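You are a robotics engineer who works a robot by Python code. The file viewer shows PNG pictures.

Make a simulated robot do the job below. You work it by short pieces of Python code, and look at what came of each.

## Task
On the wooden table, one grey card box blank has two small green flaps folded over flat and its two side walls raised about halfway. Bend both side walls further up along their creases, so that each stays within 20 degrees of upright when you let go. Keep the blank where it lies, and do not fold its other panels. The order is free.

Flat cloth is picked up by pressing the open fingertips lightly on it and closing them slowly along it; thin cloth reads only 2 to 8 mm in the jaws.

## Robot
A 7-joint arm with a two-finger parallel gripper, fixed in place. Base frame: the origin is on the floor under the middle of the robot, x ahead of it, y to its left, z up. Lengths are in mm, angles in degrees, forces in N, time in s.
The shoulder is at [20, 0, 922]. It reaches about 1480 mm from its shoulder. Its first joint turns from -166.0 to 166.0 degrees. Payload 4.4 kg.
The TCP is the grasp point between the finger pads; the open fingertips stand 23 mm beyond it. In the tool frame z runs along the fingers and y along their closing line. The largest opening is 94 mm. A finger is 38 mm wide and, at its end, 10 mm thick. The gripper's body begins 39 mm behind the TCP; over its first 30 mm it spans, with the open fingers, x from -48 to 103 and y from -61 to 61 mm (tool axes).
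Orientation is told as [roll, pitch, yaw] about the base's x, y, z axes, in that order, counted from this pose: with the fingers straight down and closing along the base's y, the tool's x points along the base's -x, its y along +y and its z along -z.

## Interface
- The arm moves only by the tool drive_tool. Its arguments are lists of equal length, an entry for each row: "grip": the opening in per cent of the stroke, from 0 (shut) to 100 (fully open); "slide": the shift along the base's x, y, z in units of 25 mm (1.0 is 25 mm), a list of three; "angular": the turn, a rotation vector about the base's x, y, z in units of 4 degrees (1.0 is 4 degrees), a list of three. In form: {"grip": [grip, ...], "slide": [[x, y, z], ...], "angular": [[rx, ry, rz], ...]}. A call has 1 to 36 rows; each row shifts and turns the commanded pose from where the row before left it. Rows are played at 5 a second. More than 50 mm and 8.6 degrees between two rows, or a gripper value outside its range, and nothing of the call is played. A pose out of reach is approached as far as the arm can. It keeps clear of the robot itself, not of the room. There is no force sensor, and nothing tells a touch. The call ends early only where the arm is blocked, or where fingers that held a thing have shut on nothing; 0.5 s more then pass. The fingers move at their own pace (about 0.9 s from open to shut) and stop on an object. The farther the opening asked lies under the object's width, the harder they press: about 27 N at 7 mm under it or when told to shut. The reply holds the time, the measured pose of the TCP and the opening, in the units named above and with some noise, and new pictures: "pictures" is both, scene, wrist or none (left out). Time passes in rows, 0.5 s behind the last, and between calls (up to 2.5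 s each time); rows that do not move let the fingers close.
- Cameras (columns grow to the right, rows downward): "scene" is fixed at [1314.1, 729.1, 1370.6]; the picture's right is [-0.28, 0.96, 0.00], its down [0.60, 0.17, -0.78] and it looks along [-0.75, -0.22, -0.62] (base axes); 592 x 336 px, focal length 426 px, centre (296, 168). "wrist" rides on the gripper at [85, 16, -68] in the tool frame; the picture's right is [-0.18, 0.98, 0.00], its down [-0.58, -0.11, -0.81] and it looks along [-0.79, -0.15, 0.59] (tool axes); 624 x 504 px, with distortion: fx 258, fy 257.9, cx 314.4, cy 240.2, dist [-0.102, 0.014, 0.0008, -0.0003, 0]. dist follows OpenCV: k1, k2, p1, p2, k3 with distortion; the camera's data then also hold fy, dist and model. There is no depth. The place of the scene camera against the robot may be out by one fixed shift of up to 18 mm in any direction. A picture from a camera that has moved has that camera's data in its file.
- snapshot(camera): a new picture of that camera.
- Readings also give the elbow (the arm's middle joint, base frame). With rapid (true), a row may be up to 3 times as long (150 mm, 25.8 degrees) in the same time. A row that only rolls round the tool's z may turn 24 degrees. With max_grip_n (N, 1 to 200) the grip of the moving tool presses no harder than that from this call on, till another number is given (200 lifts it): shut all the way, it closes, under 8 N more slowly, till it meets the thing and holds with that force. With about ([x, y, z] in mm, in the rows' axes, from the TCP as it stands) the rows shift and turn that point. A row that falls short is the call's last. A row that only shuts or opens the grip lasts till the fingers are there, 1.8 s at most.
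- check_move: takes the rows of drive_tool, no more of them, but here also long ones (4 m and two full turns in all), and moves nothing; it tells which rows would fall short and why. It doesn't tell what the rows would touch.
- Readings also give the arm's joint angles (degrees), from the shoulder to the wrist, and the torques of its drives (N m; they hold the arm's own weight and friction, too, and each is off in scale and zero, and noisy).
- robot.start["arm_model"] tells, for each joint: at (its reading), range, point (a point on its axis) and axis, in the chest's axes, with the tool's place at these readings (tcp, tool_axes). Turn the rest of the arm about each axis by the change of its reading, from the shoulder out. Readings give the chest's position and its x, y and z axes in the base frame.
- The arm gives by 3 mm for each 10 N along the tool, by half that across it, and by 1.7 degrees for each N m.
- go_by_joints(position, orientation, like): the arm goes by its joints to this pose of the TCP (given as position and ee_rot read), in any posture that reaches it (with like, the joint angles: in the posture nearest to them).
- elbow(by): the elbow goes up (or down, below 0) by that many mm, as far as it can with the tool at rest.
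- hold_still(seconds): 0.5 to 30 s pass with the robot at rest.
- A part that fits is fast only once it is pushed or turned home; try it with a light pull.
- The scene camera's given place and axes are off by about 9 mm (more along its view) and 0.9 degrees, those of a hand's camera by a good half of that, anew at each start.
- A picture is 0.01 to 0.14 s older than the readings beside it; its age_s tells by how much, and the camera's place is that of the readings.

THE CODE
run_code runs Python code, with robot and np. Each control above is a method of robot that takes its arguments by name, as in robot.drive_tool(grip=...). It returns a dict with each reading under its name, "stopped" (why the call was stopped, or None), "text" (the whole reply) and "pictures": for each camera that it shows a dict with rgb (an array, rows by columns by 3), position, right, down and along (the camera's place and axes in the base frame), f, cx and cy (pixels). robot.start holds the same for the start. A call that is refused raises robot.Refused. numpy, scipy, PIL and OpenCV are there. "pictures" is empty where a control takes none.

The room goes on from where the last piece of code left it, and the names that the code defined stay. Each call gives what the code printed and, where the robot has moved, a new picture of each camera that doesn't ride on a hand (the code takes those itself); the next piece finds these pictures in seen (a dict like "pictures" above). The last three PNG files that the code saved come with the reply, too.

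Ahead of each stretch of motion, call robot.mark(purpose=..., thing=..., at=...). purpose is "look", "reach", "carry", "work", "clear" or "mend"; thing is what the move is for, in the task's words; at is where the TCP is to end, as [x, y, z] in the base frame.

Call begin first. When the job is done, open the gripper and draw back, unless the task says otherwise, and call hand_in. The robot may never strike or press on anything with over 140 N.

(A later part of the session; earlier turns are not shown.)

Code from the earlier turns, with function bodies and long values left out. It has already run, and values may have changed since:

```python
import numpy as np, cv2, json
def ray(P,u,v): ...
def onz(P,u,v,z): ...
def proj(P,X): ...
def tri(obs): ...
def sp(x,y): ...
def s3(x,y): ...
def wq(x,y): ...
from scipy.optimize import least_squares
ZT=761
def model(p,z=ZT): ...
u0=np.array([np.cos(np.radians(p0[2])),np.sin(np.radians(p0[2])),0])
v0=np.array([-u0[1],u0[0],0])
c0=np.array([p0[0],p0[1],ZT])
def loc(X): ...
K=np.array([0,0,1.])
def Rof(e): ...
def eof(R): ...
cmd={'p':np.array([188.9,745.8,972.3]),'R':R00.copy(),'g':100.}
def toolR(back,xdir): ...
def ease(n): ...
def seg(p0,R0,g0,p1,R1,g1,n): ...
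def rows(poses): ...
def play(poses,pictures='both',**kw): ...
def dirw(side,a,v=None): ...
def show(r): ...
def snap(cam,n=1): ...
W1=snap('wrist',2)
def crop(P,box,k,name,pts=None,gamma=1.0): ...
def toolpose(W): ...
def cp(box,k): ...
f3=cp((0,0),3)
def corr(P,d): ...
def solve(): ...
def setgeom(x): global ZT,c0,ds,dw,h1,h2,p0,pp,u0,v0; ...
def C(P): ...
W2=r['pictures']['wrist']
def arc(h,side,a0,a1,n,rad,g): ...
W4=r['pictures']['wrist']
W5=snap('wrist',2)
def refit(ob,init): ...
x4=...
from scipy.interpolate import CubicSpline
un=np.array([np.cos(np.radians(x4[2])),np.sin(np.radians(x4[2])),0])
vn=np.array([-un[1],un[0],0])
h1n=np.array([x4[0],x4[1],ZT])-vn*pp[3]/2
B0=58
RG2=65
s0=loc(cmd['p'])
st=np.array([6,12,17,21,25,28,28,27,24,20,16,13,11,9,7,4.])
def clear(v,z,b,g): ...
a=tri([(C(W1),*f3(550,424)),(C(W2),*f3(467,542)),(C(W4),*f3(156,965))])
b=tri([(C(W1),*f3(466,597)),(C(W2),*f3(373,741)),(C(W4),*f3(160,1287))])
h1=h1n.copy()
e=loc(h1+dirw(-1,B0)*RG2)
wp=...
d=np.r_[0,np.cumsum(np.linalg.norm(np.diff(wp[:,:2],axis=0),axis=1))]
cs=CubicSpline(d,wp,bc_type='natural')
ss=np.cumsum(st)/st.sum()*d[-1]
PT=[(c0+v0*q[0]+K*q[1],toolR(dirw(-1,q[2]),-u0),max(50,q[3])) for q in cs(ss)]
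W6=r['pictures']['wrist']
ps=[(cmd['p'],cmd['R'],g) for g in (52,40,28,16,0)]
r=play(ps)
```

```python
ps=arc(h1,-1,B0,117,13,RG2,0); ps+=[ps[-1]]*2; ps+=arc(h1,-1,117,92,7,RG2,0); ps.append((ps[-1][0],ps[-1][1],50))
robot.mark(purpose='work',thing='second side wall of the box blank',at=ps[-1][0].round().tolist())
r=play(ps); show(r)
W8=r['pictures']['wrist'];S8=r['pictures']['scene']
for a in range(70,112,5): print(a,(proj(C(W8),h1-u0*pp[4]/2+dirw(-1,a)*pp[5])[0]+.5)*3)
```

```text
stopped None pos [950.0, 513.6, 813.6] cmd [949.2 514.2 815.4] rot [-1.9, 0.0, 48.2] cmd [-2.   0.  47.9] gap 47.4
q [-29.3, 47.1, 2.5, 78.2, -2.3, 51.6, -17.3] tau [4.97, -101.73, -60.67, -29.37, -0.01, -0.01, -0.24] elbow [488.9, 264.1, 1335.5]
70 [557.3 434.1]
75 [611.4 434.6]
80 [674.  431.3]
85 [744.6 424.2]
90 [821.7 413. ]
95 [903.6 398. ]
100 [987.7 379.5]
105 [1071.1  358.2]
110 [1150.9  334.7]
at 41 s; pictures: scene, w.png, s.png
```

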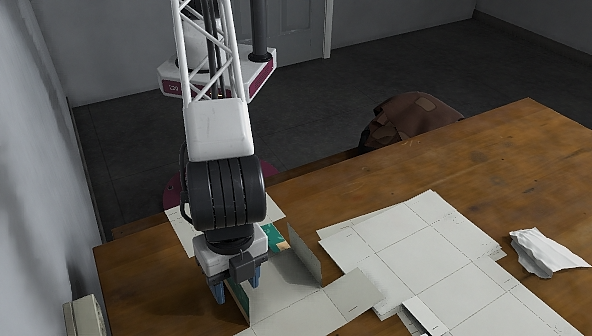

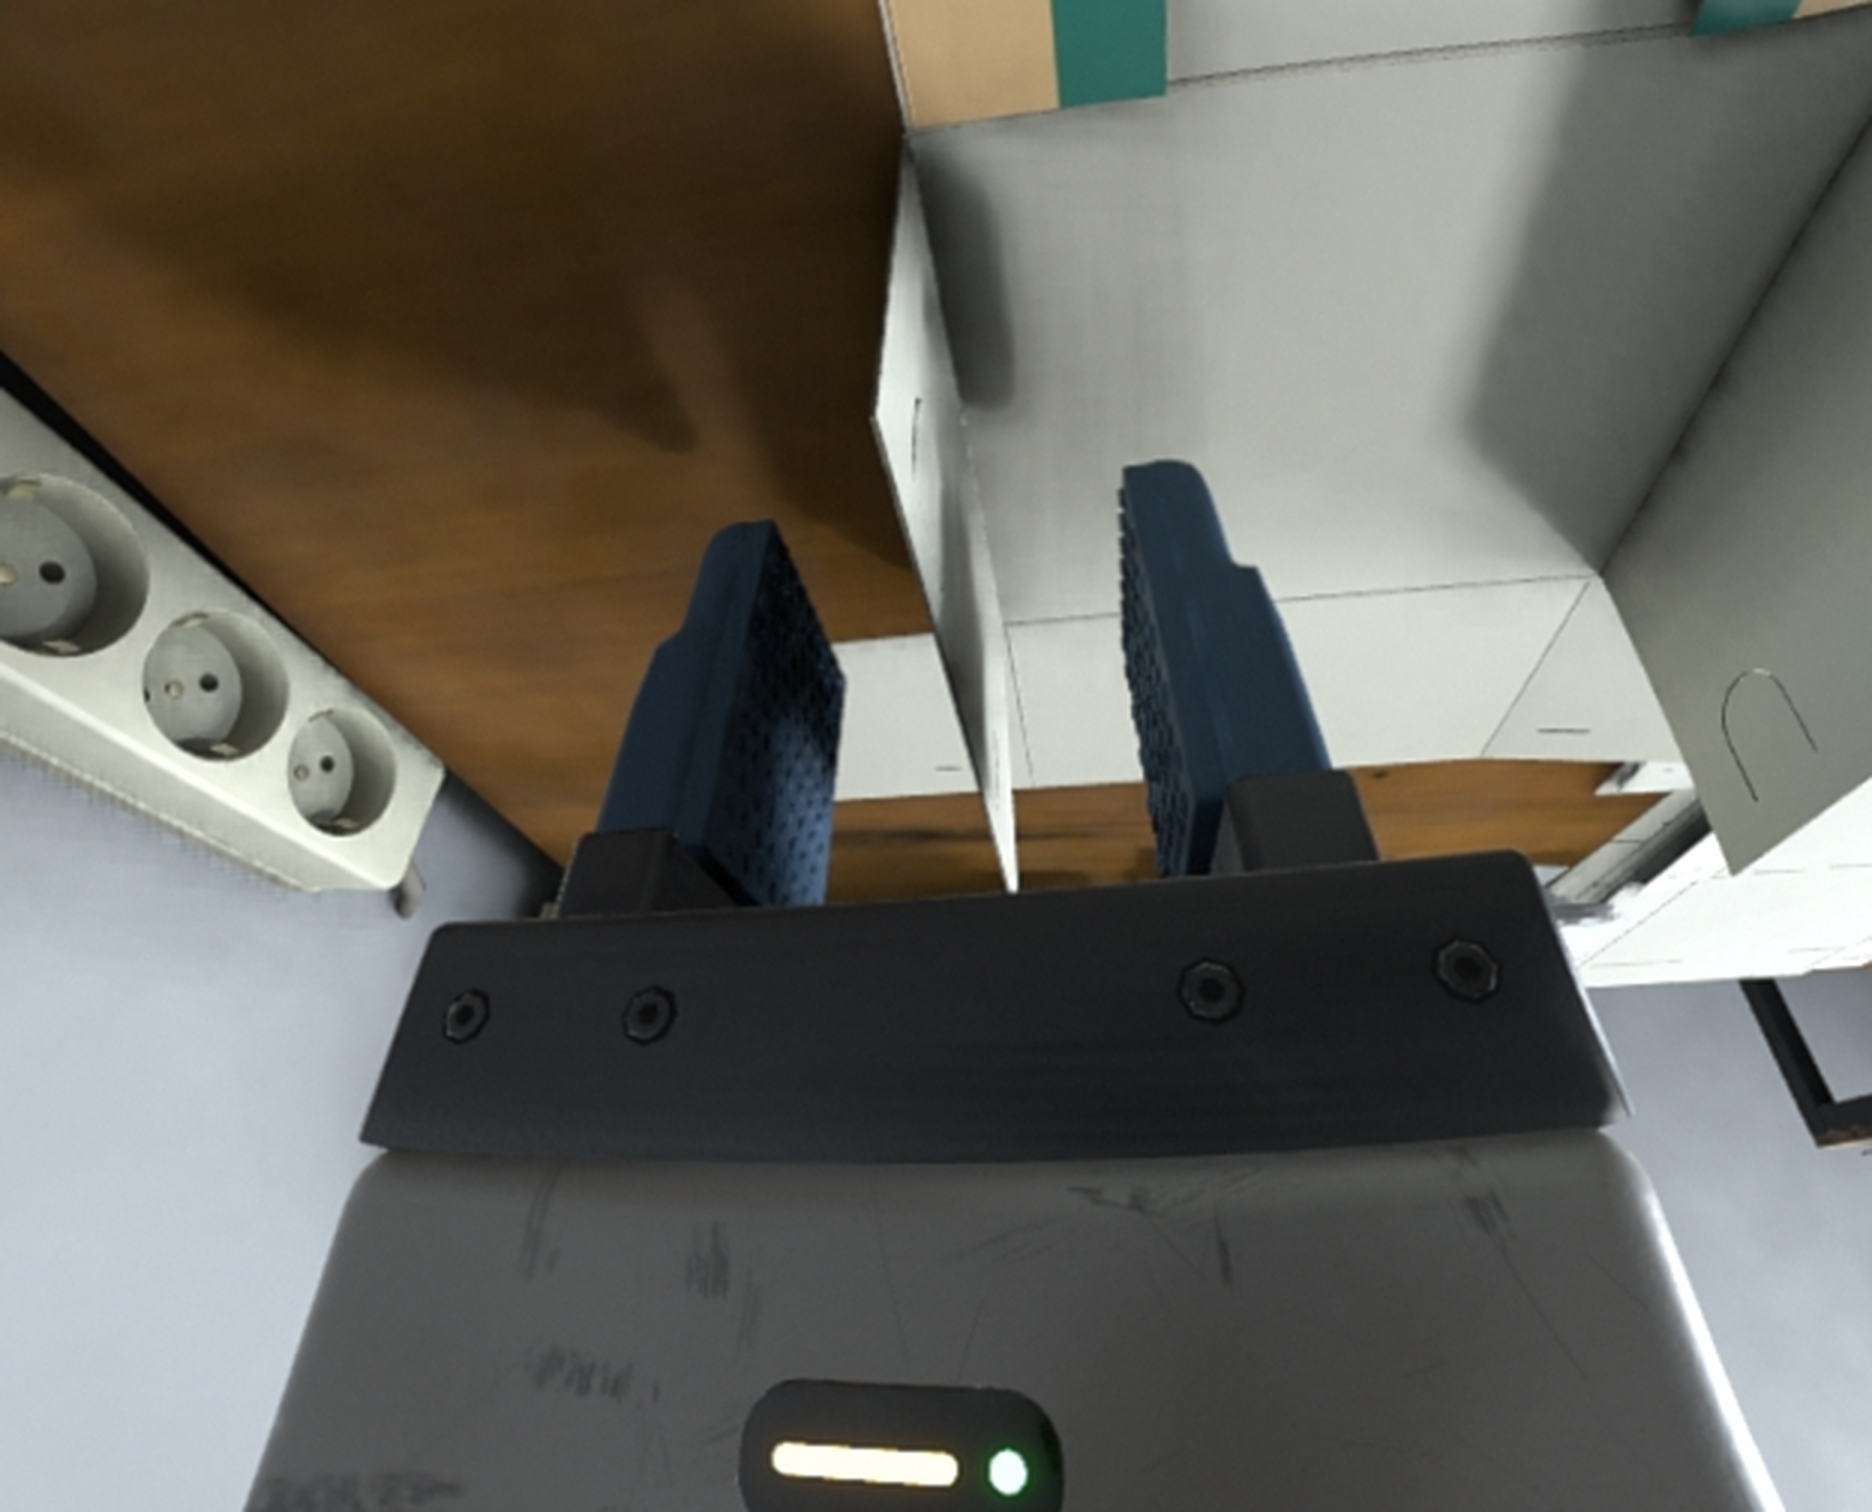

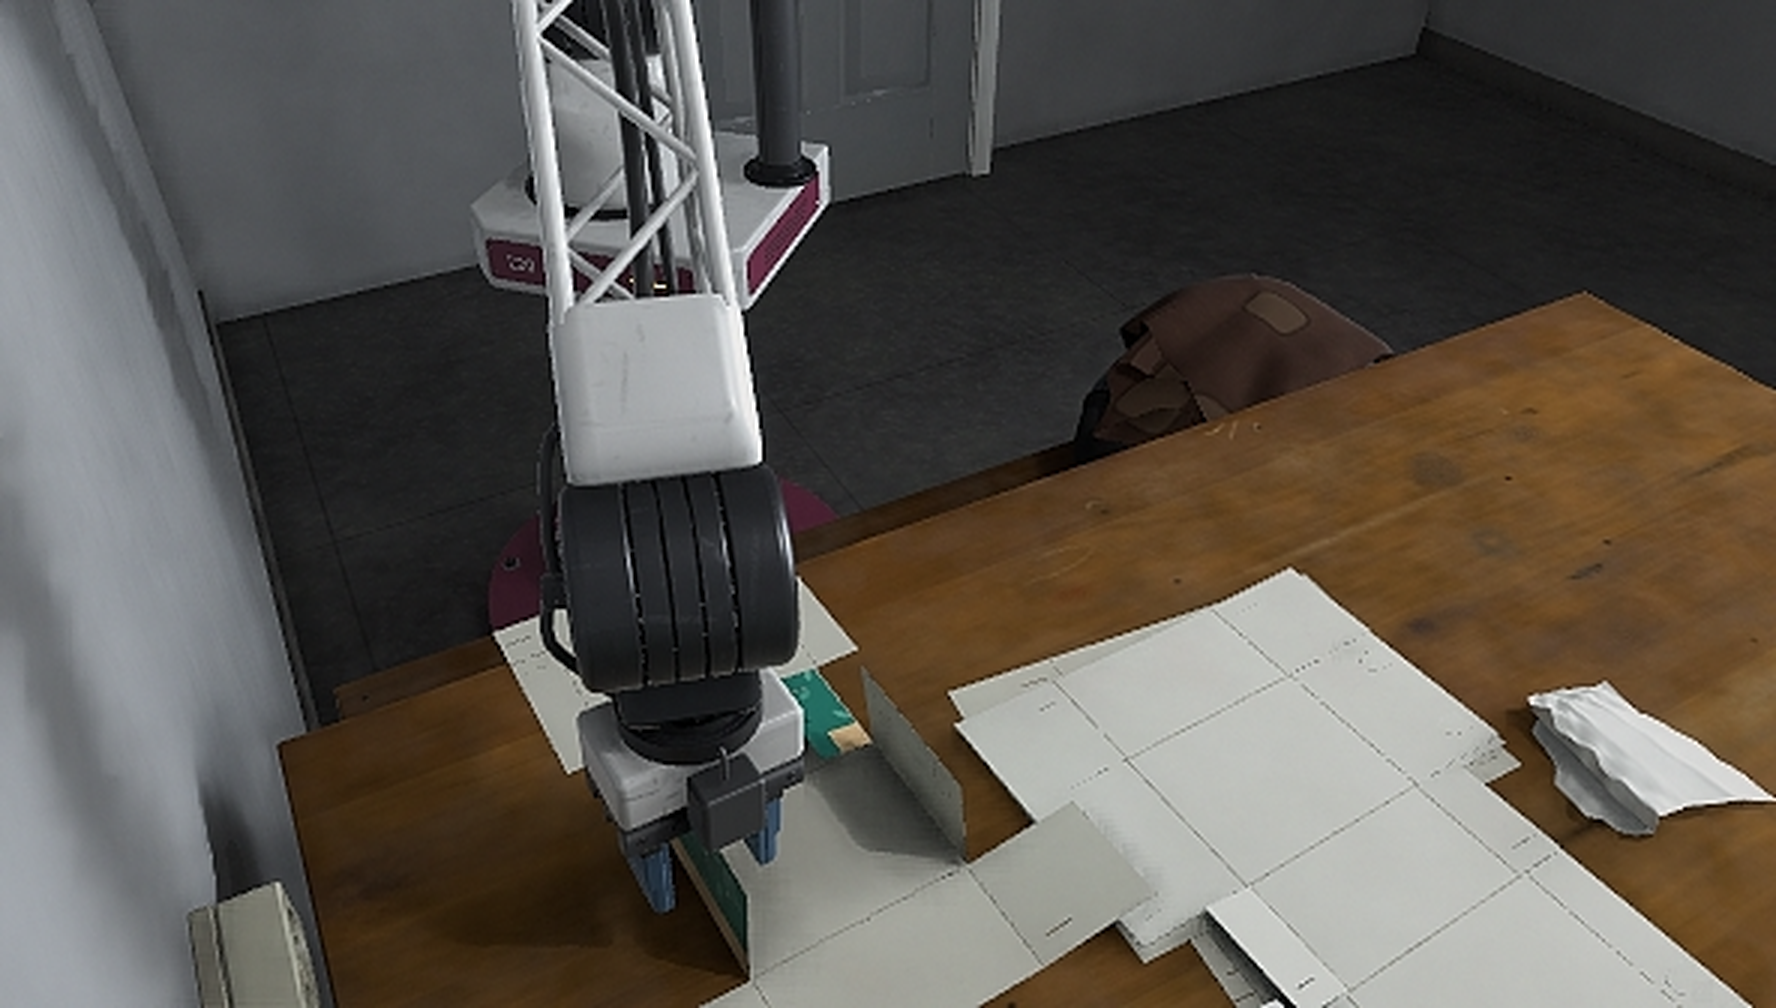

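```python
pa=cmd['p'].copy(); ctrl=pa+K*130; pe=pa+K*160-u0*90+v0*60
ps=[((1-t)**2*pa+2*t*(1-t)*ctrl+t*t*pe,cmd['R'],min(100,55+90*t)) for t in ease(9)]
robot.mark(purpose='clear',thing='box blank',at=pe.round().tolist())
r=play(ps)
W9=snap('wrist',2);S9=snap('scene',2)
M=model(np.r_[x4[:3],pp[3:6],92.5,95.3],ZT)
crop(S9,(140,160,440,336),5,'s.png',proj(C(S9),M))
crop(W9,(0,0,624,400),3,'w.png',proj(C(W9),M))
```

```text
stopped None pos [844.6, 486.9, 974.5] cmd [844.4 487.6 975.4] rot [-2.0, -0.2, 48.1] cmd [-2.   0.  47.9] gap 94.1
q [-30.9, 31.6, 3.1, 89.3, -2.3, 55.2, -15.9] tau [4.71, -84.92, -58.06, -32.27, 0.23, -0.17, 0.02] elbow [372.8, 211.1, 1458.6]
at 43 s; pictures: scene, s.png, w.png
```

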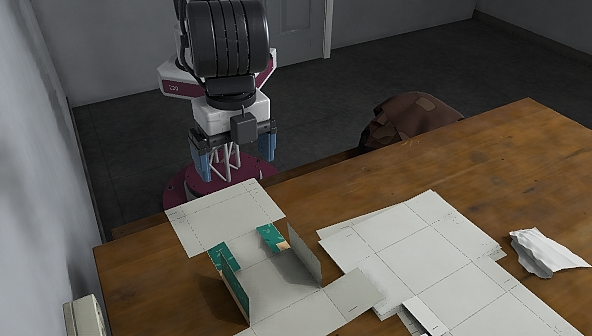

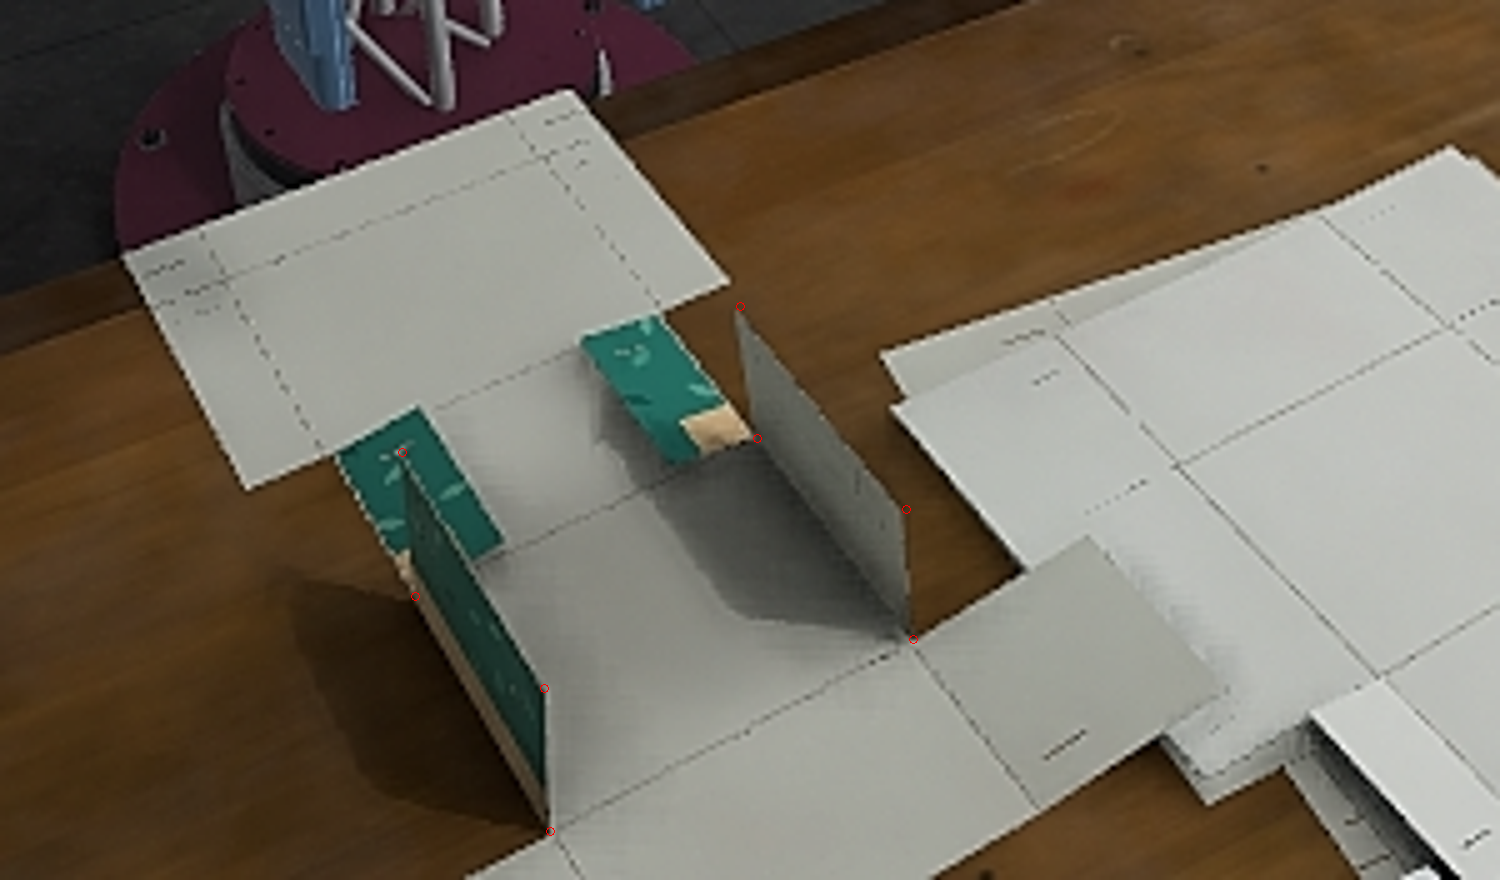

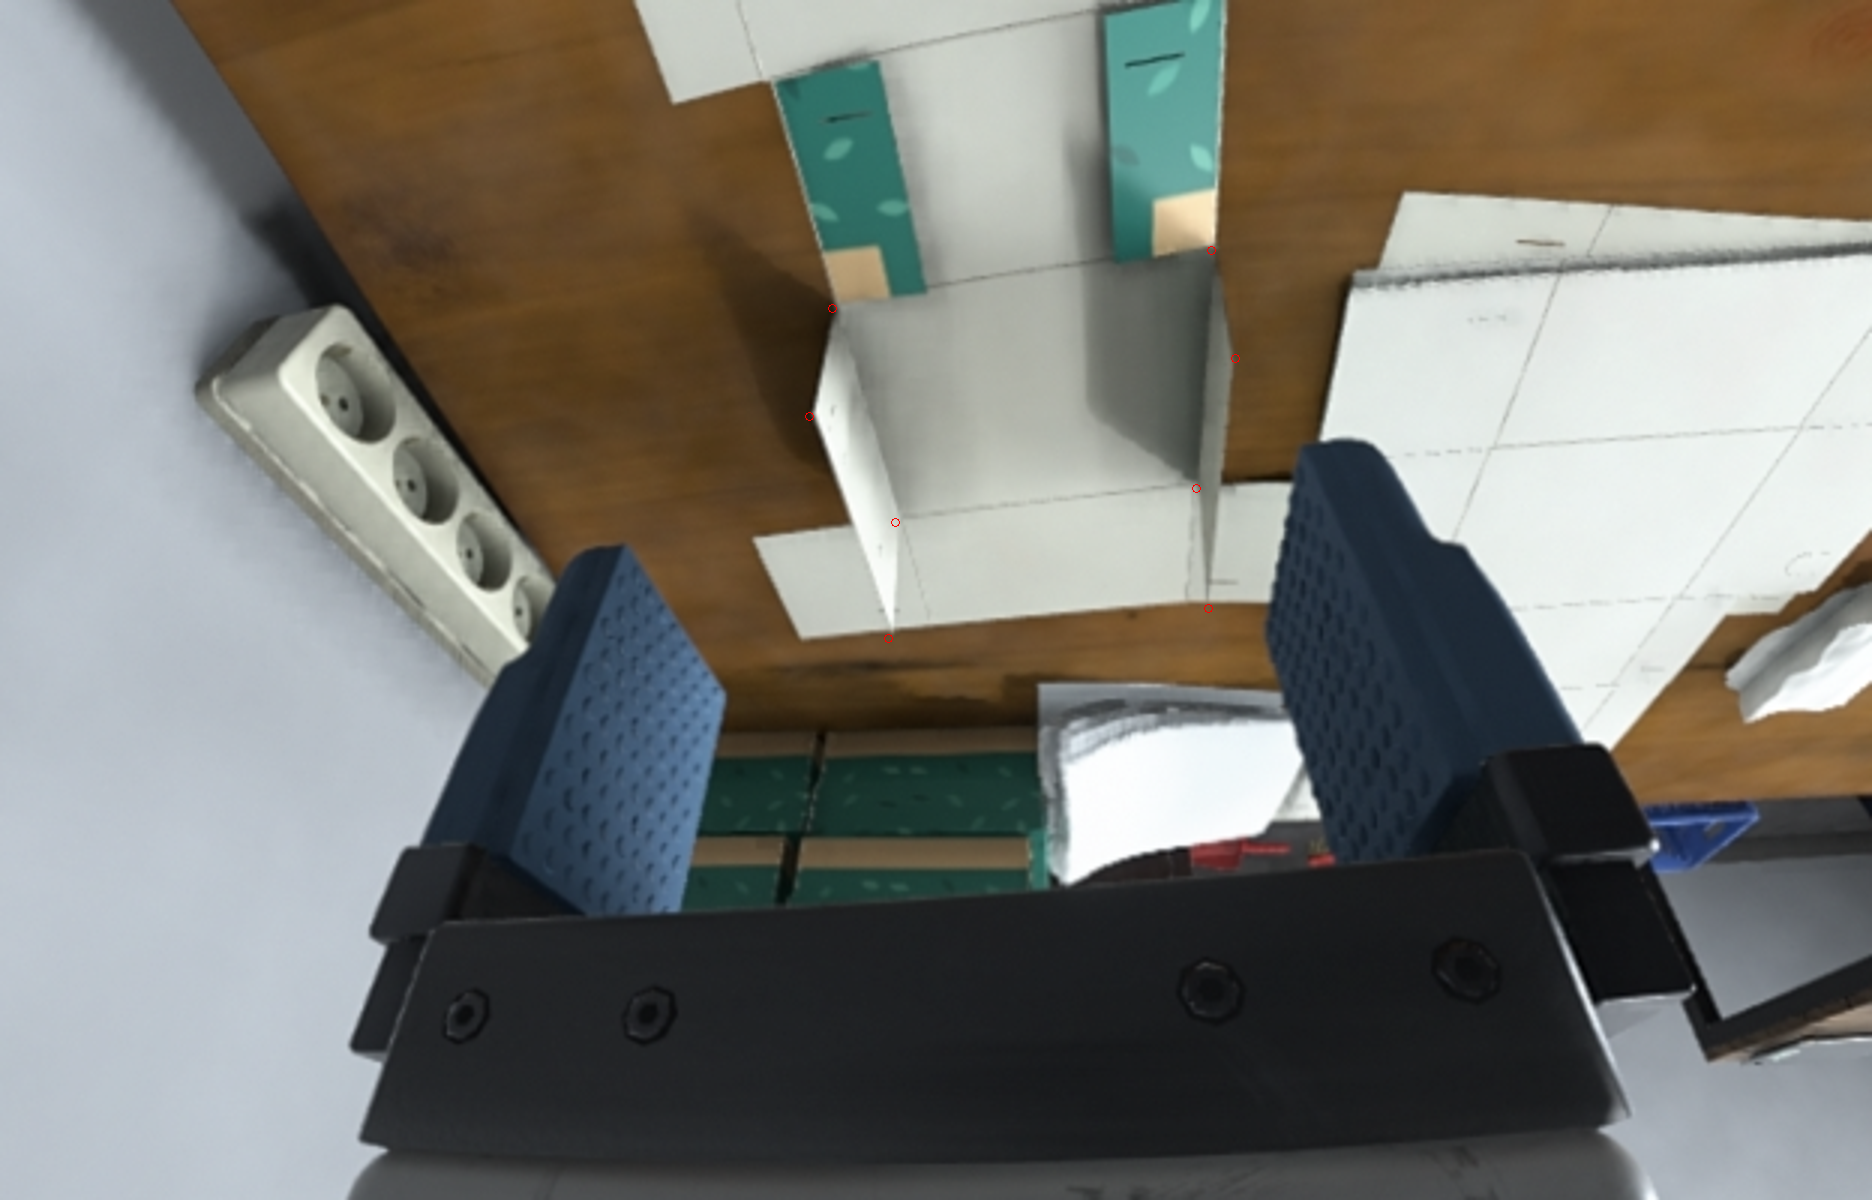

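Request:
hand_in()

```text
Handed in.
```

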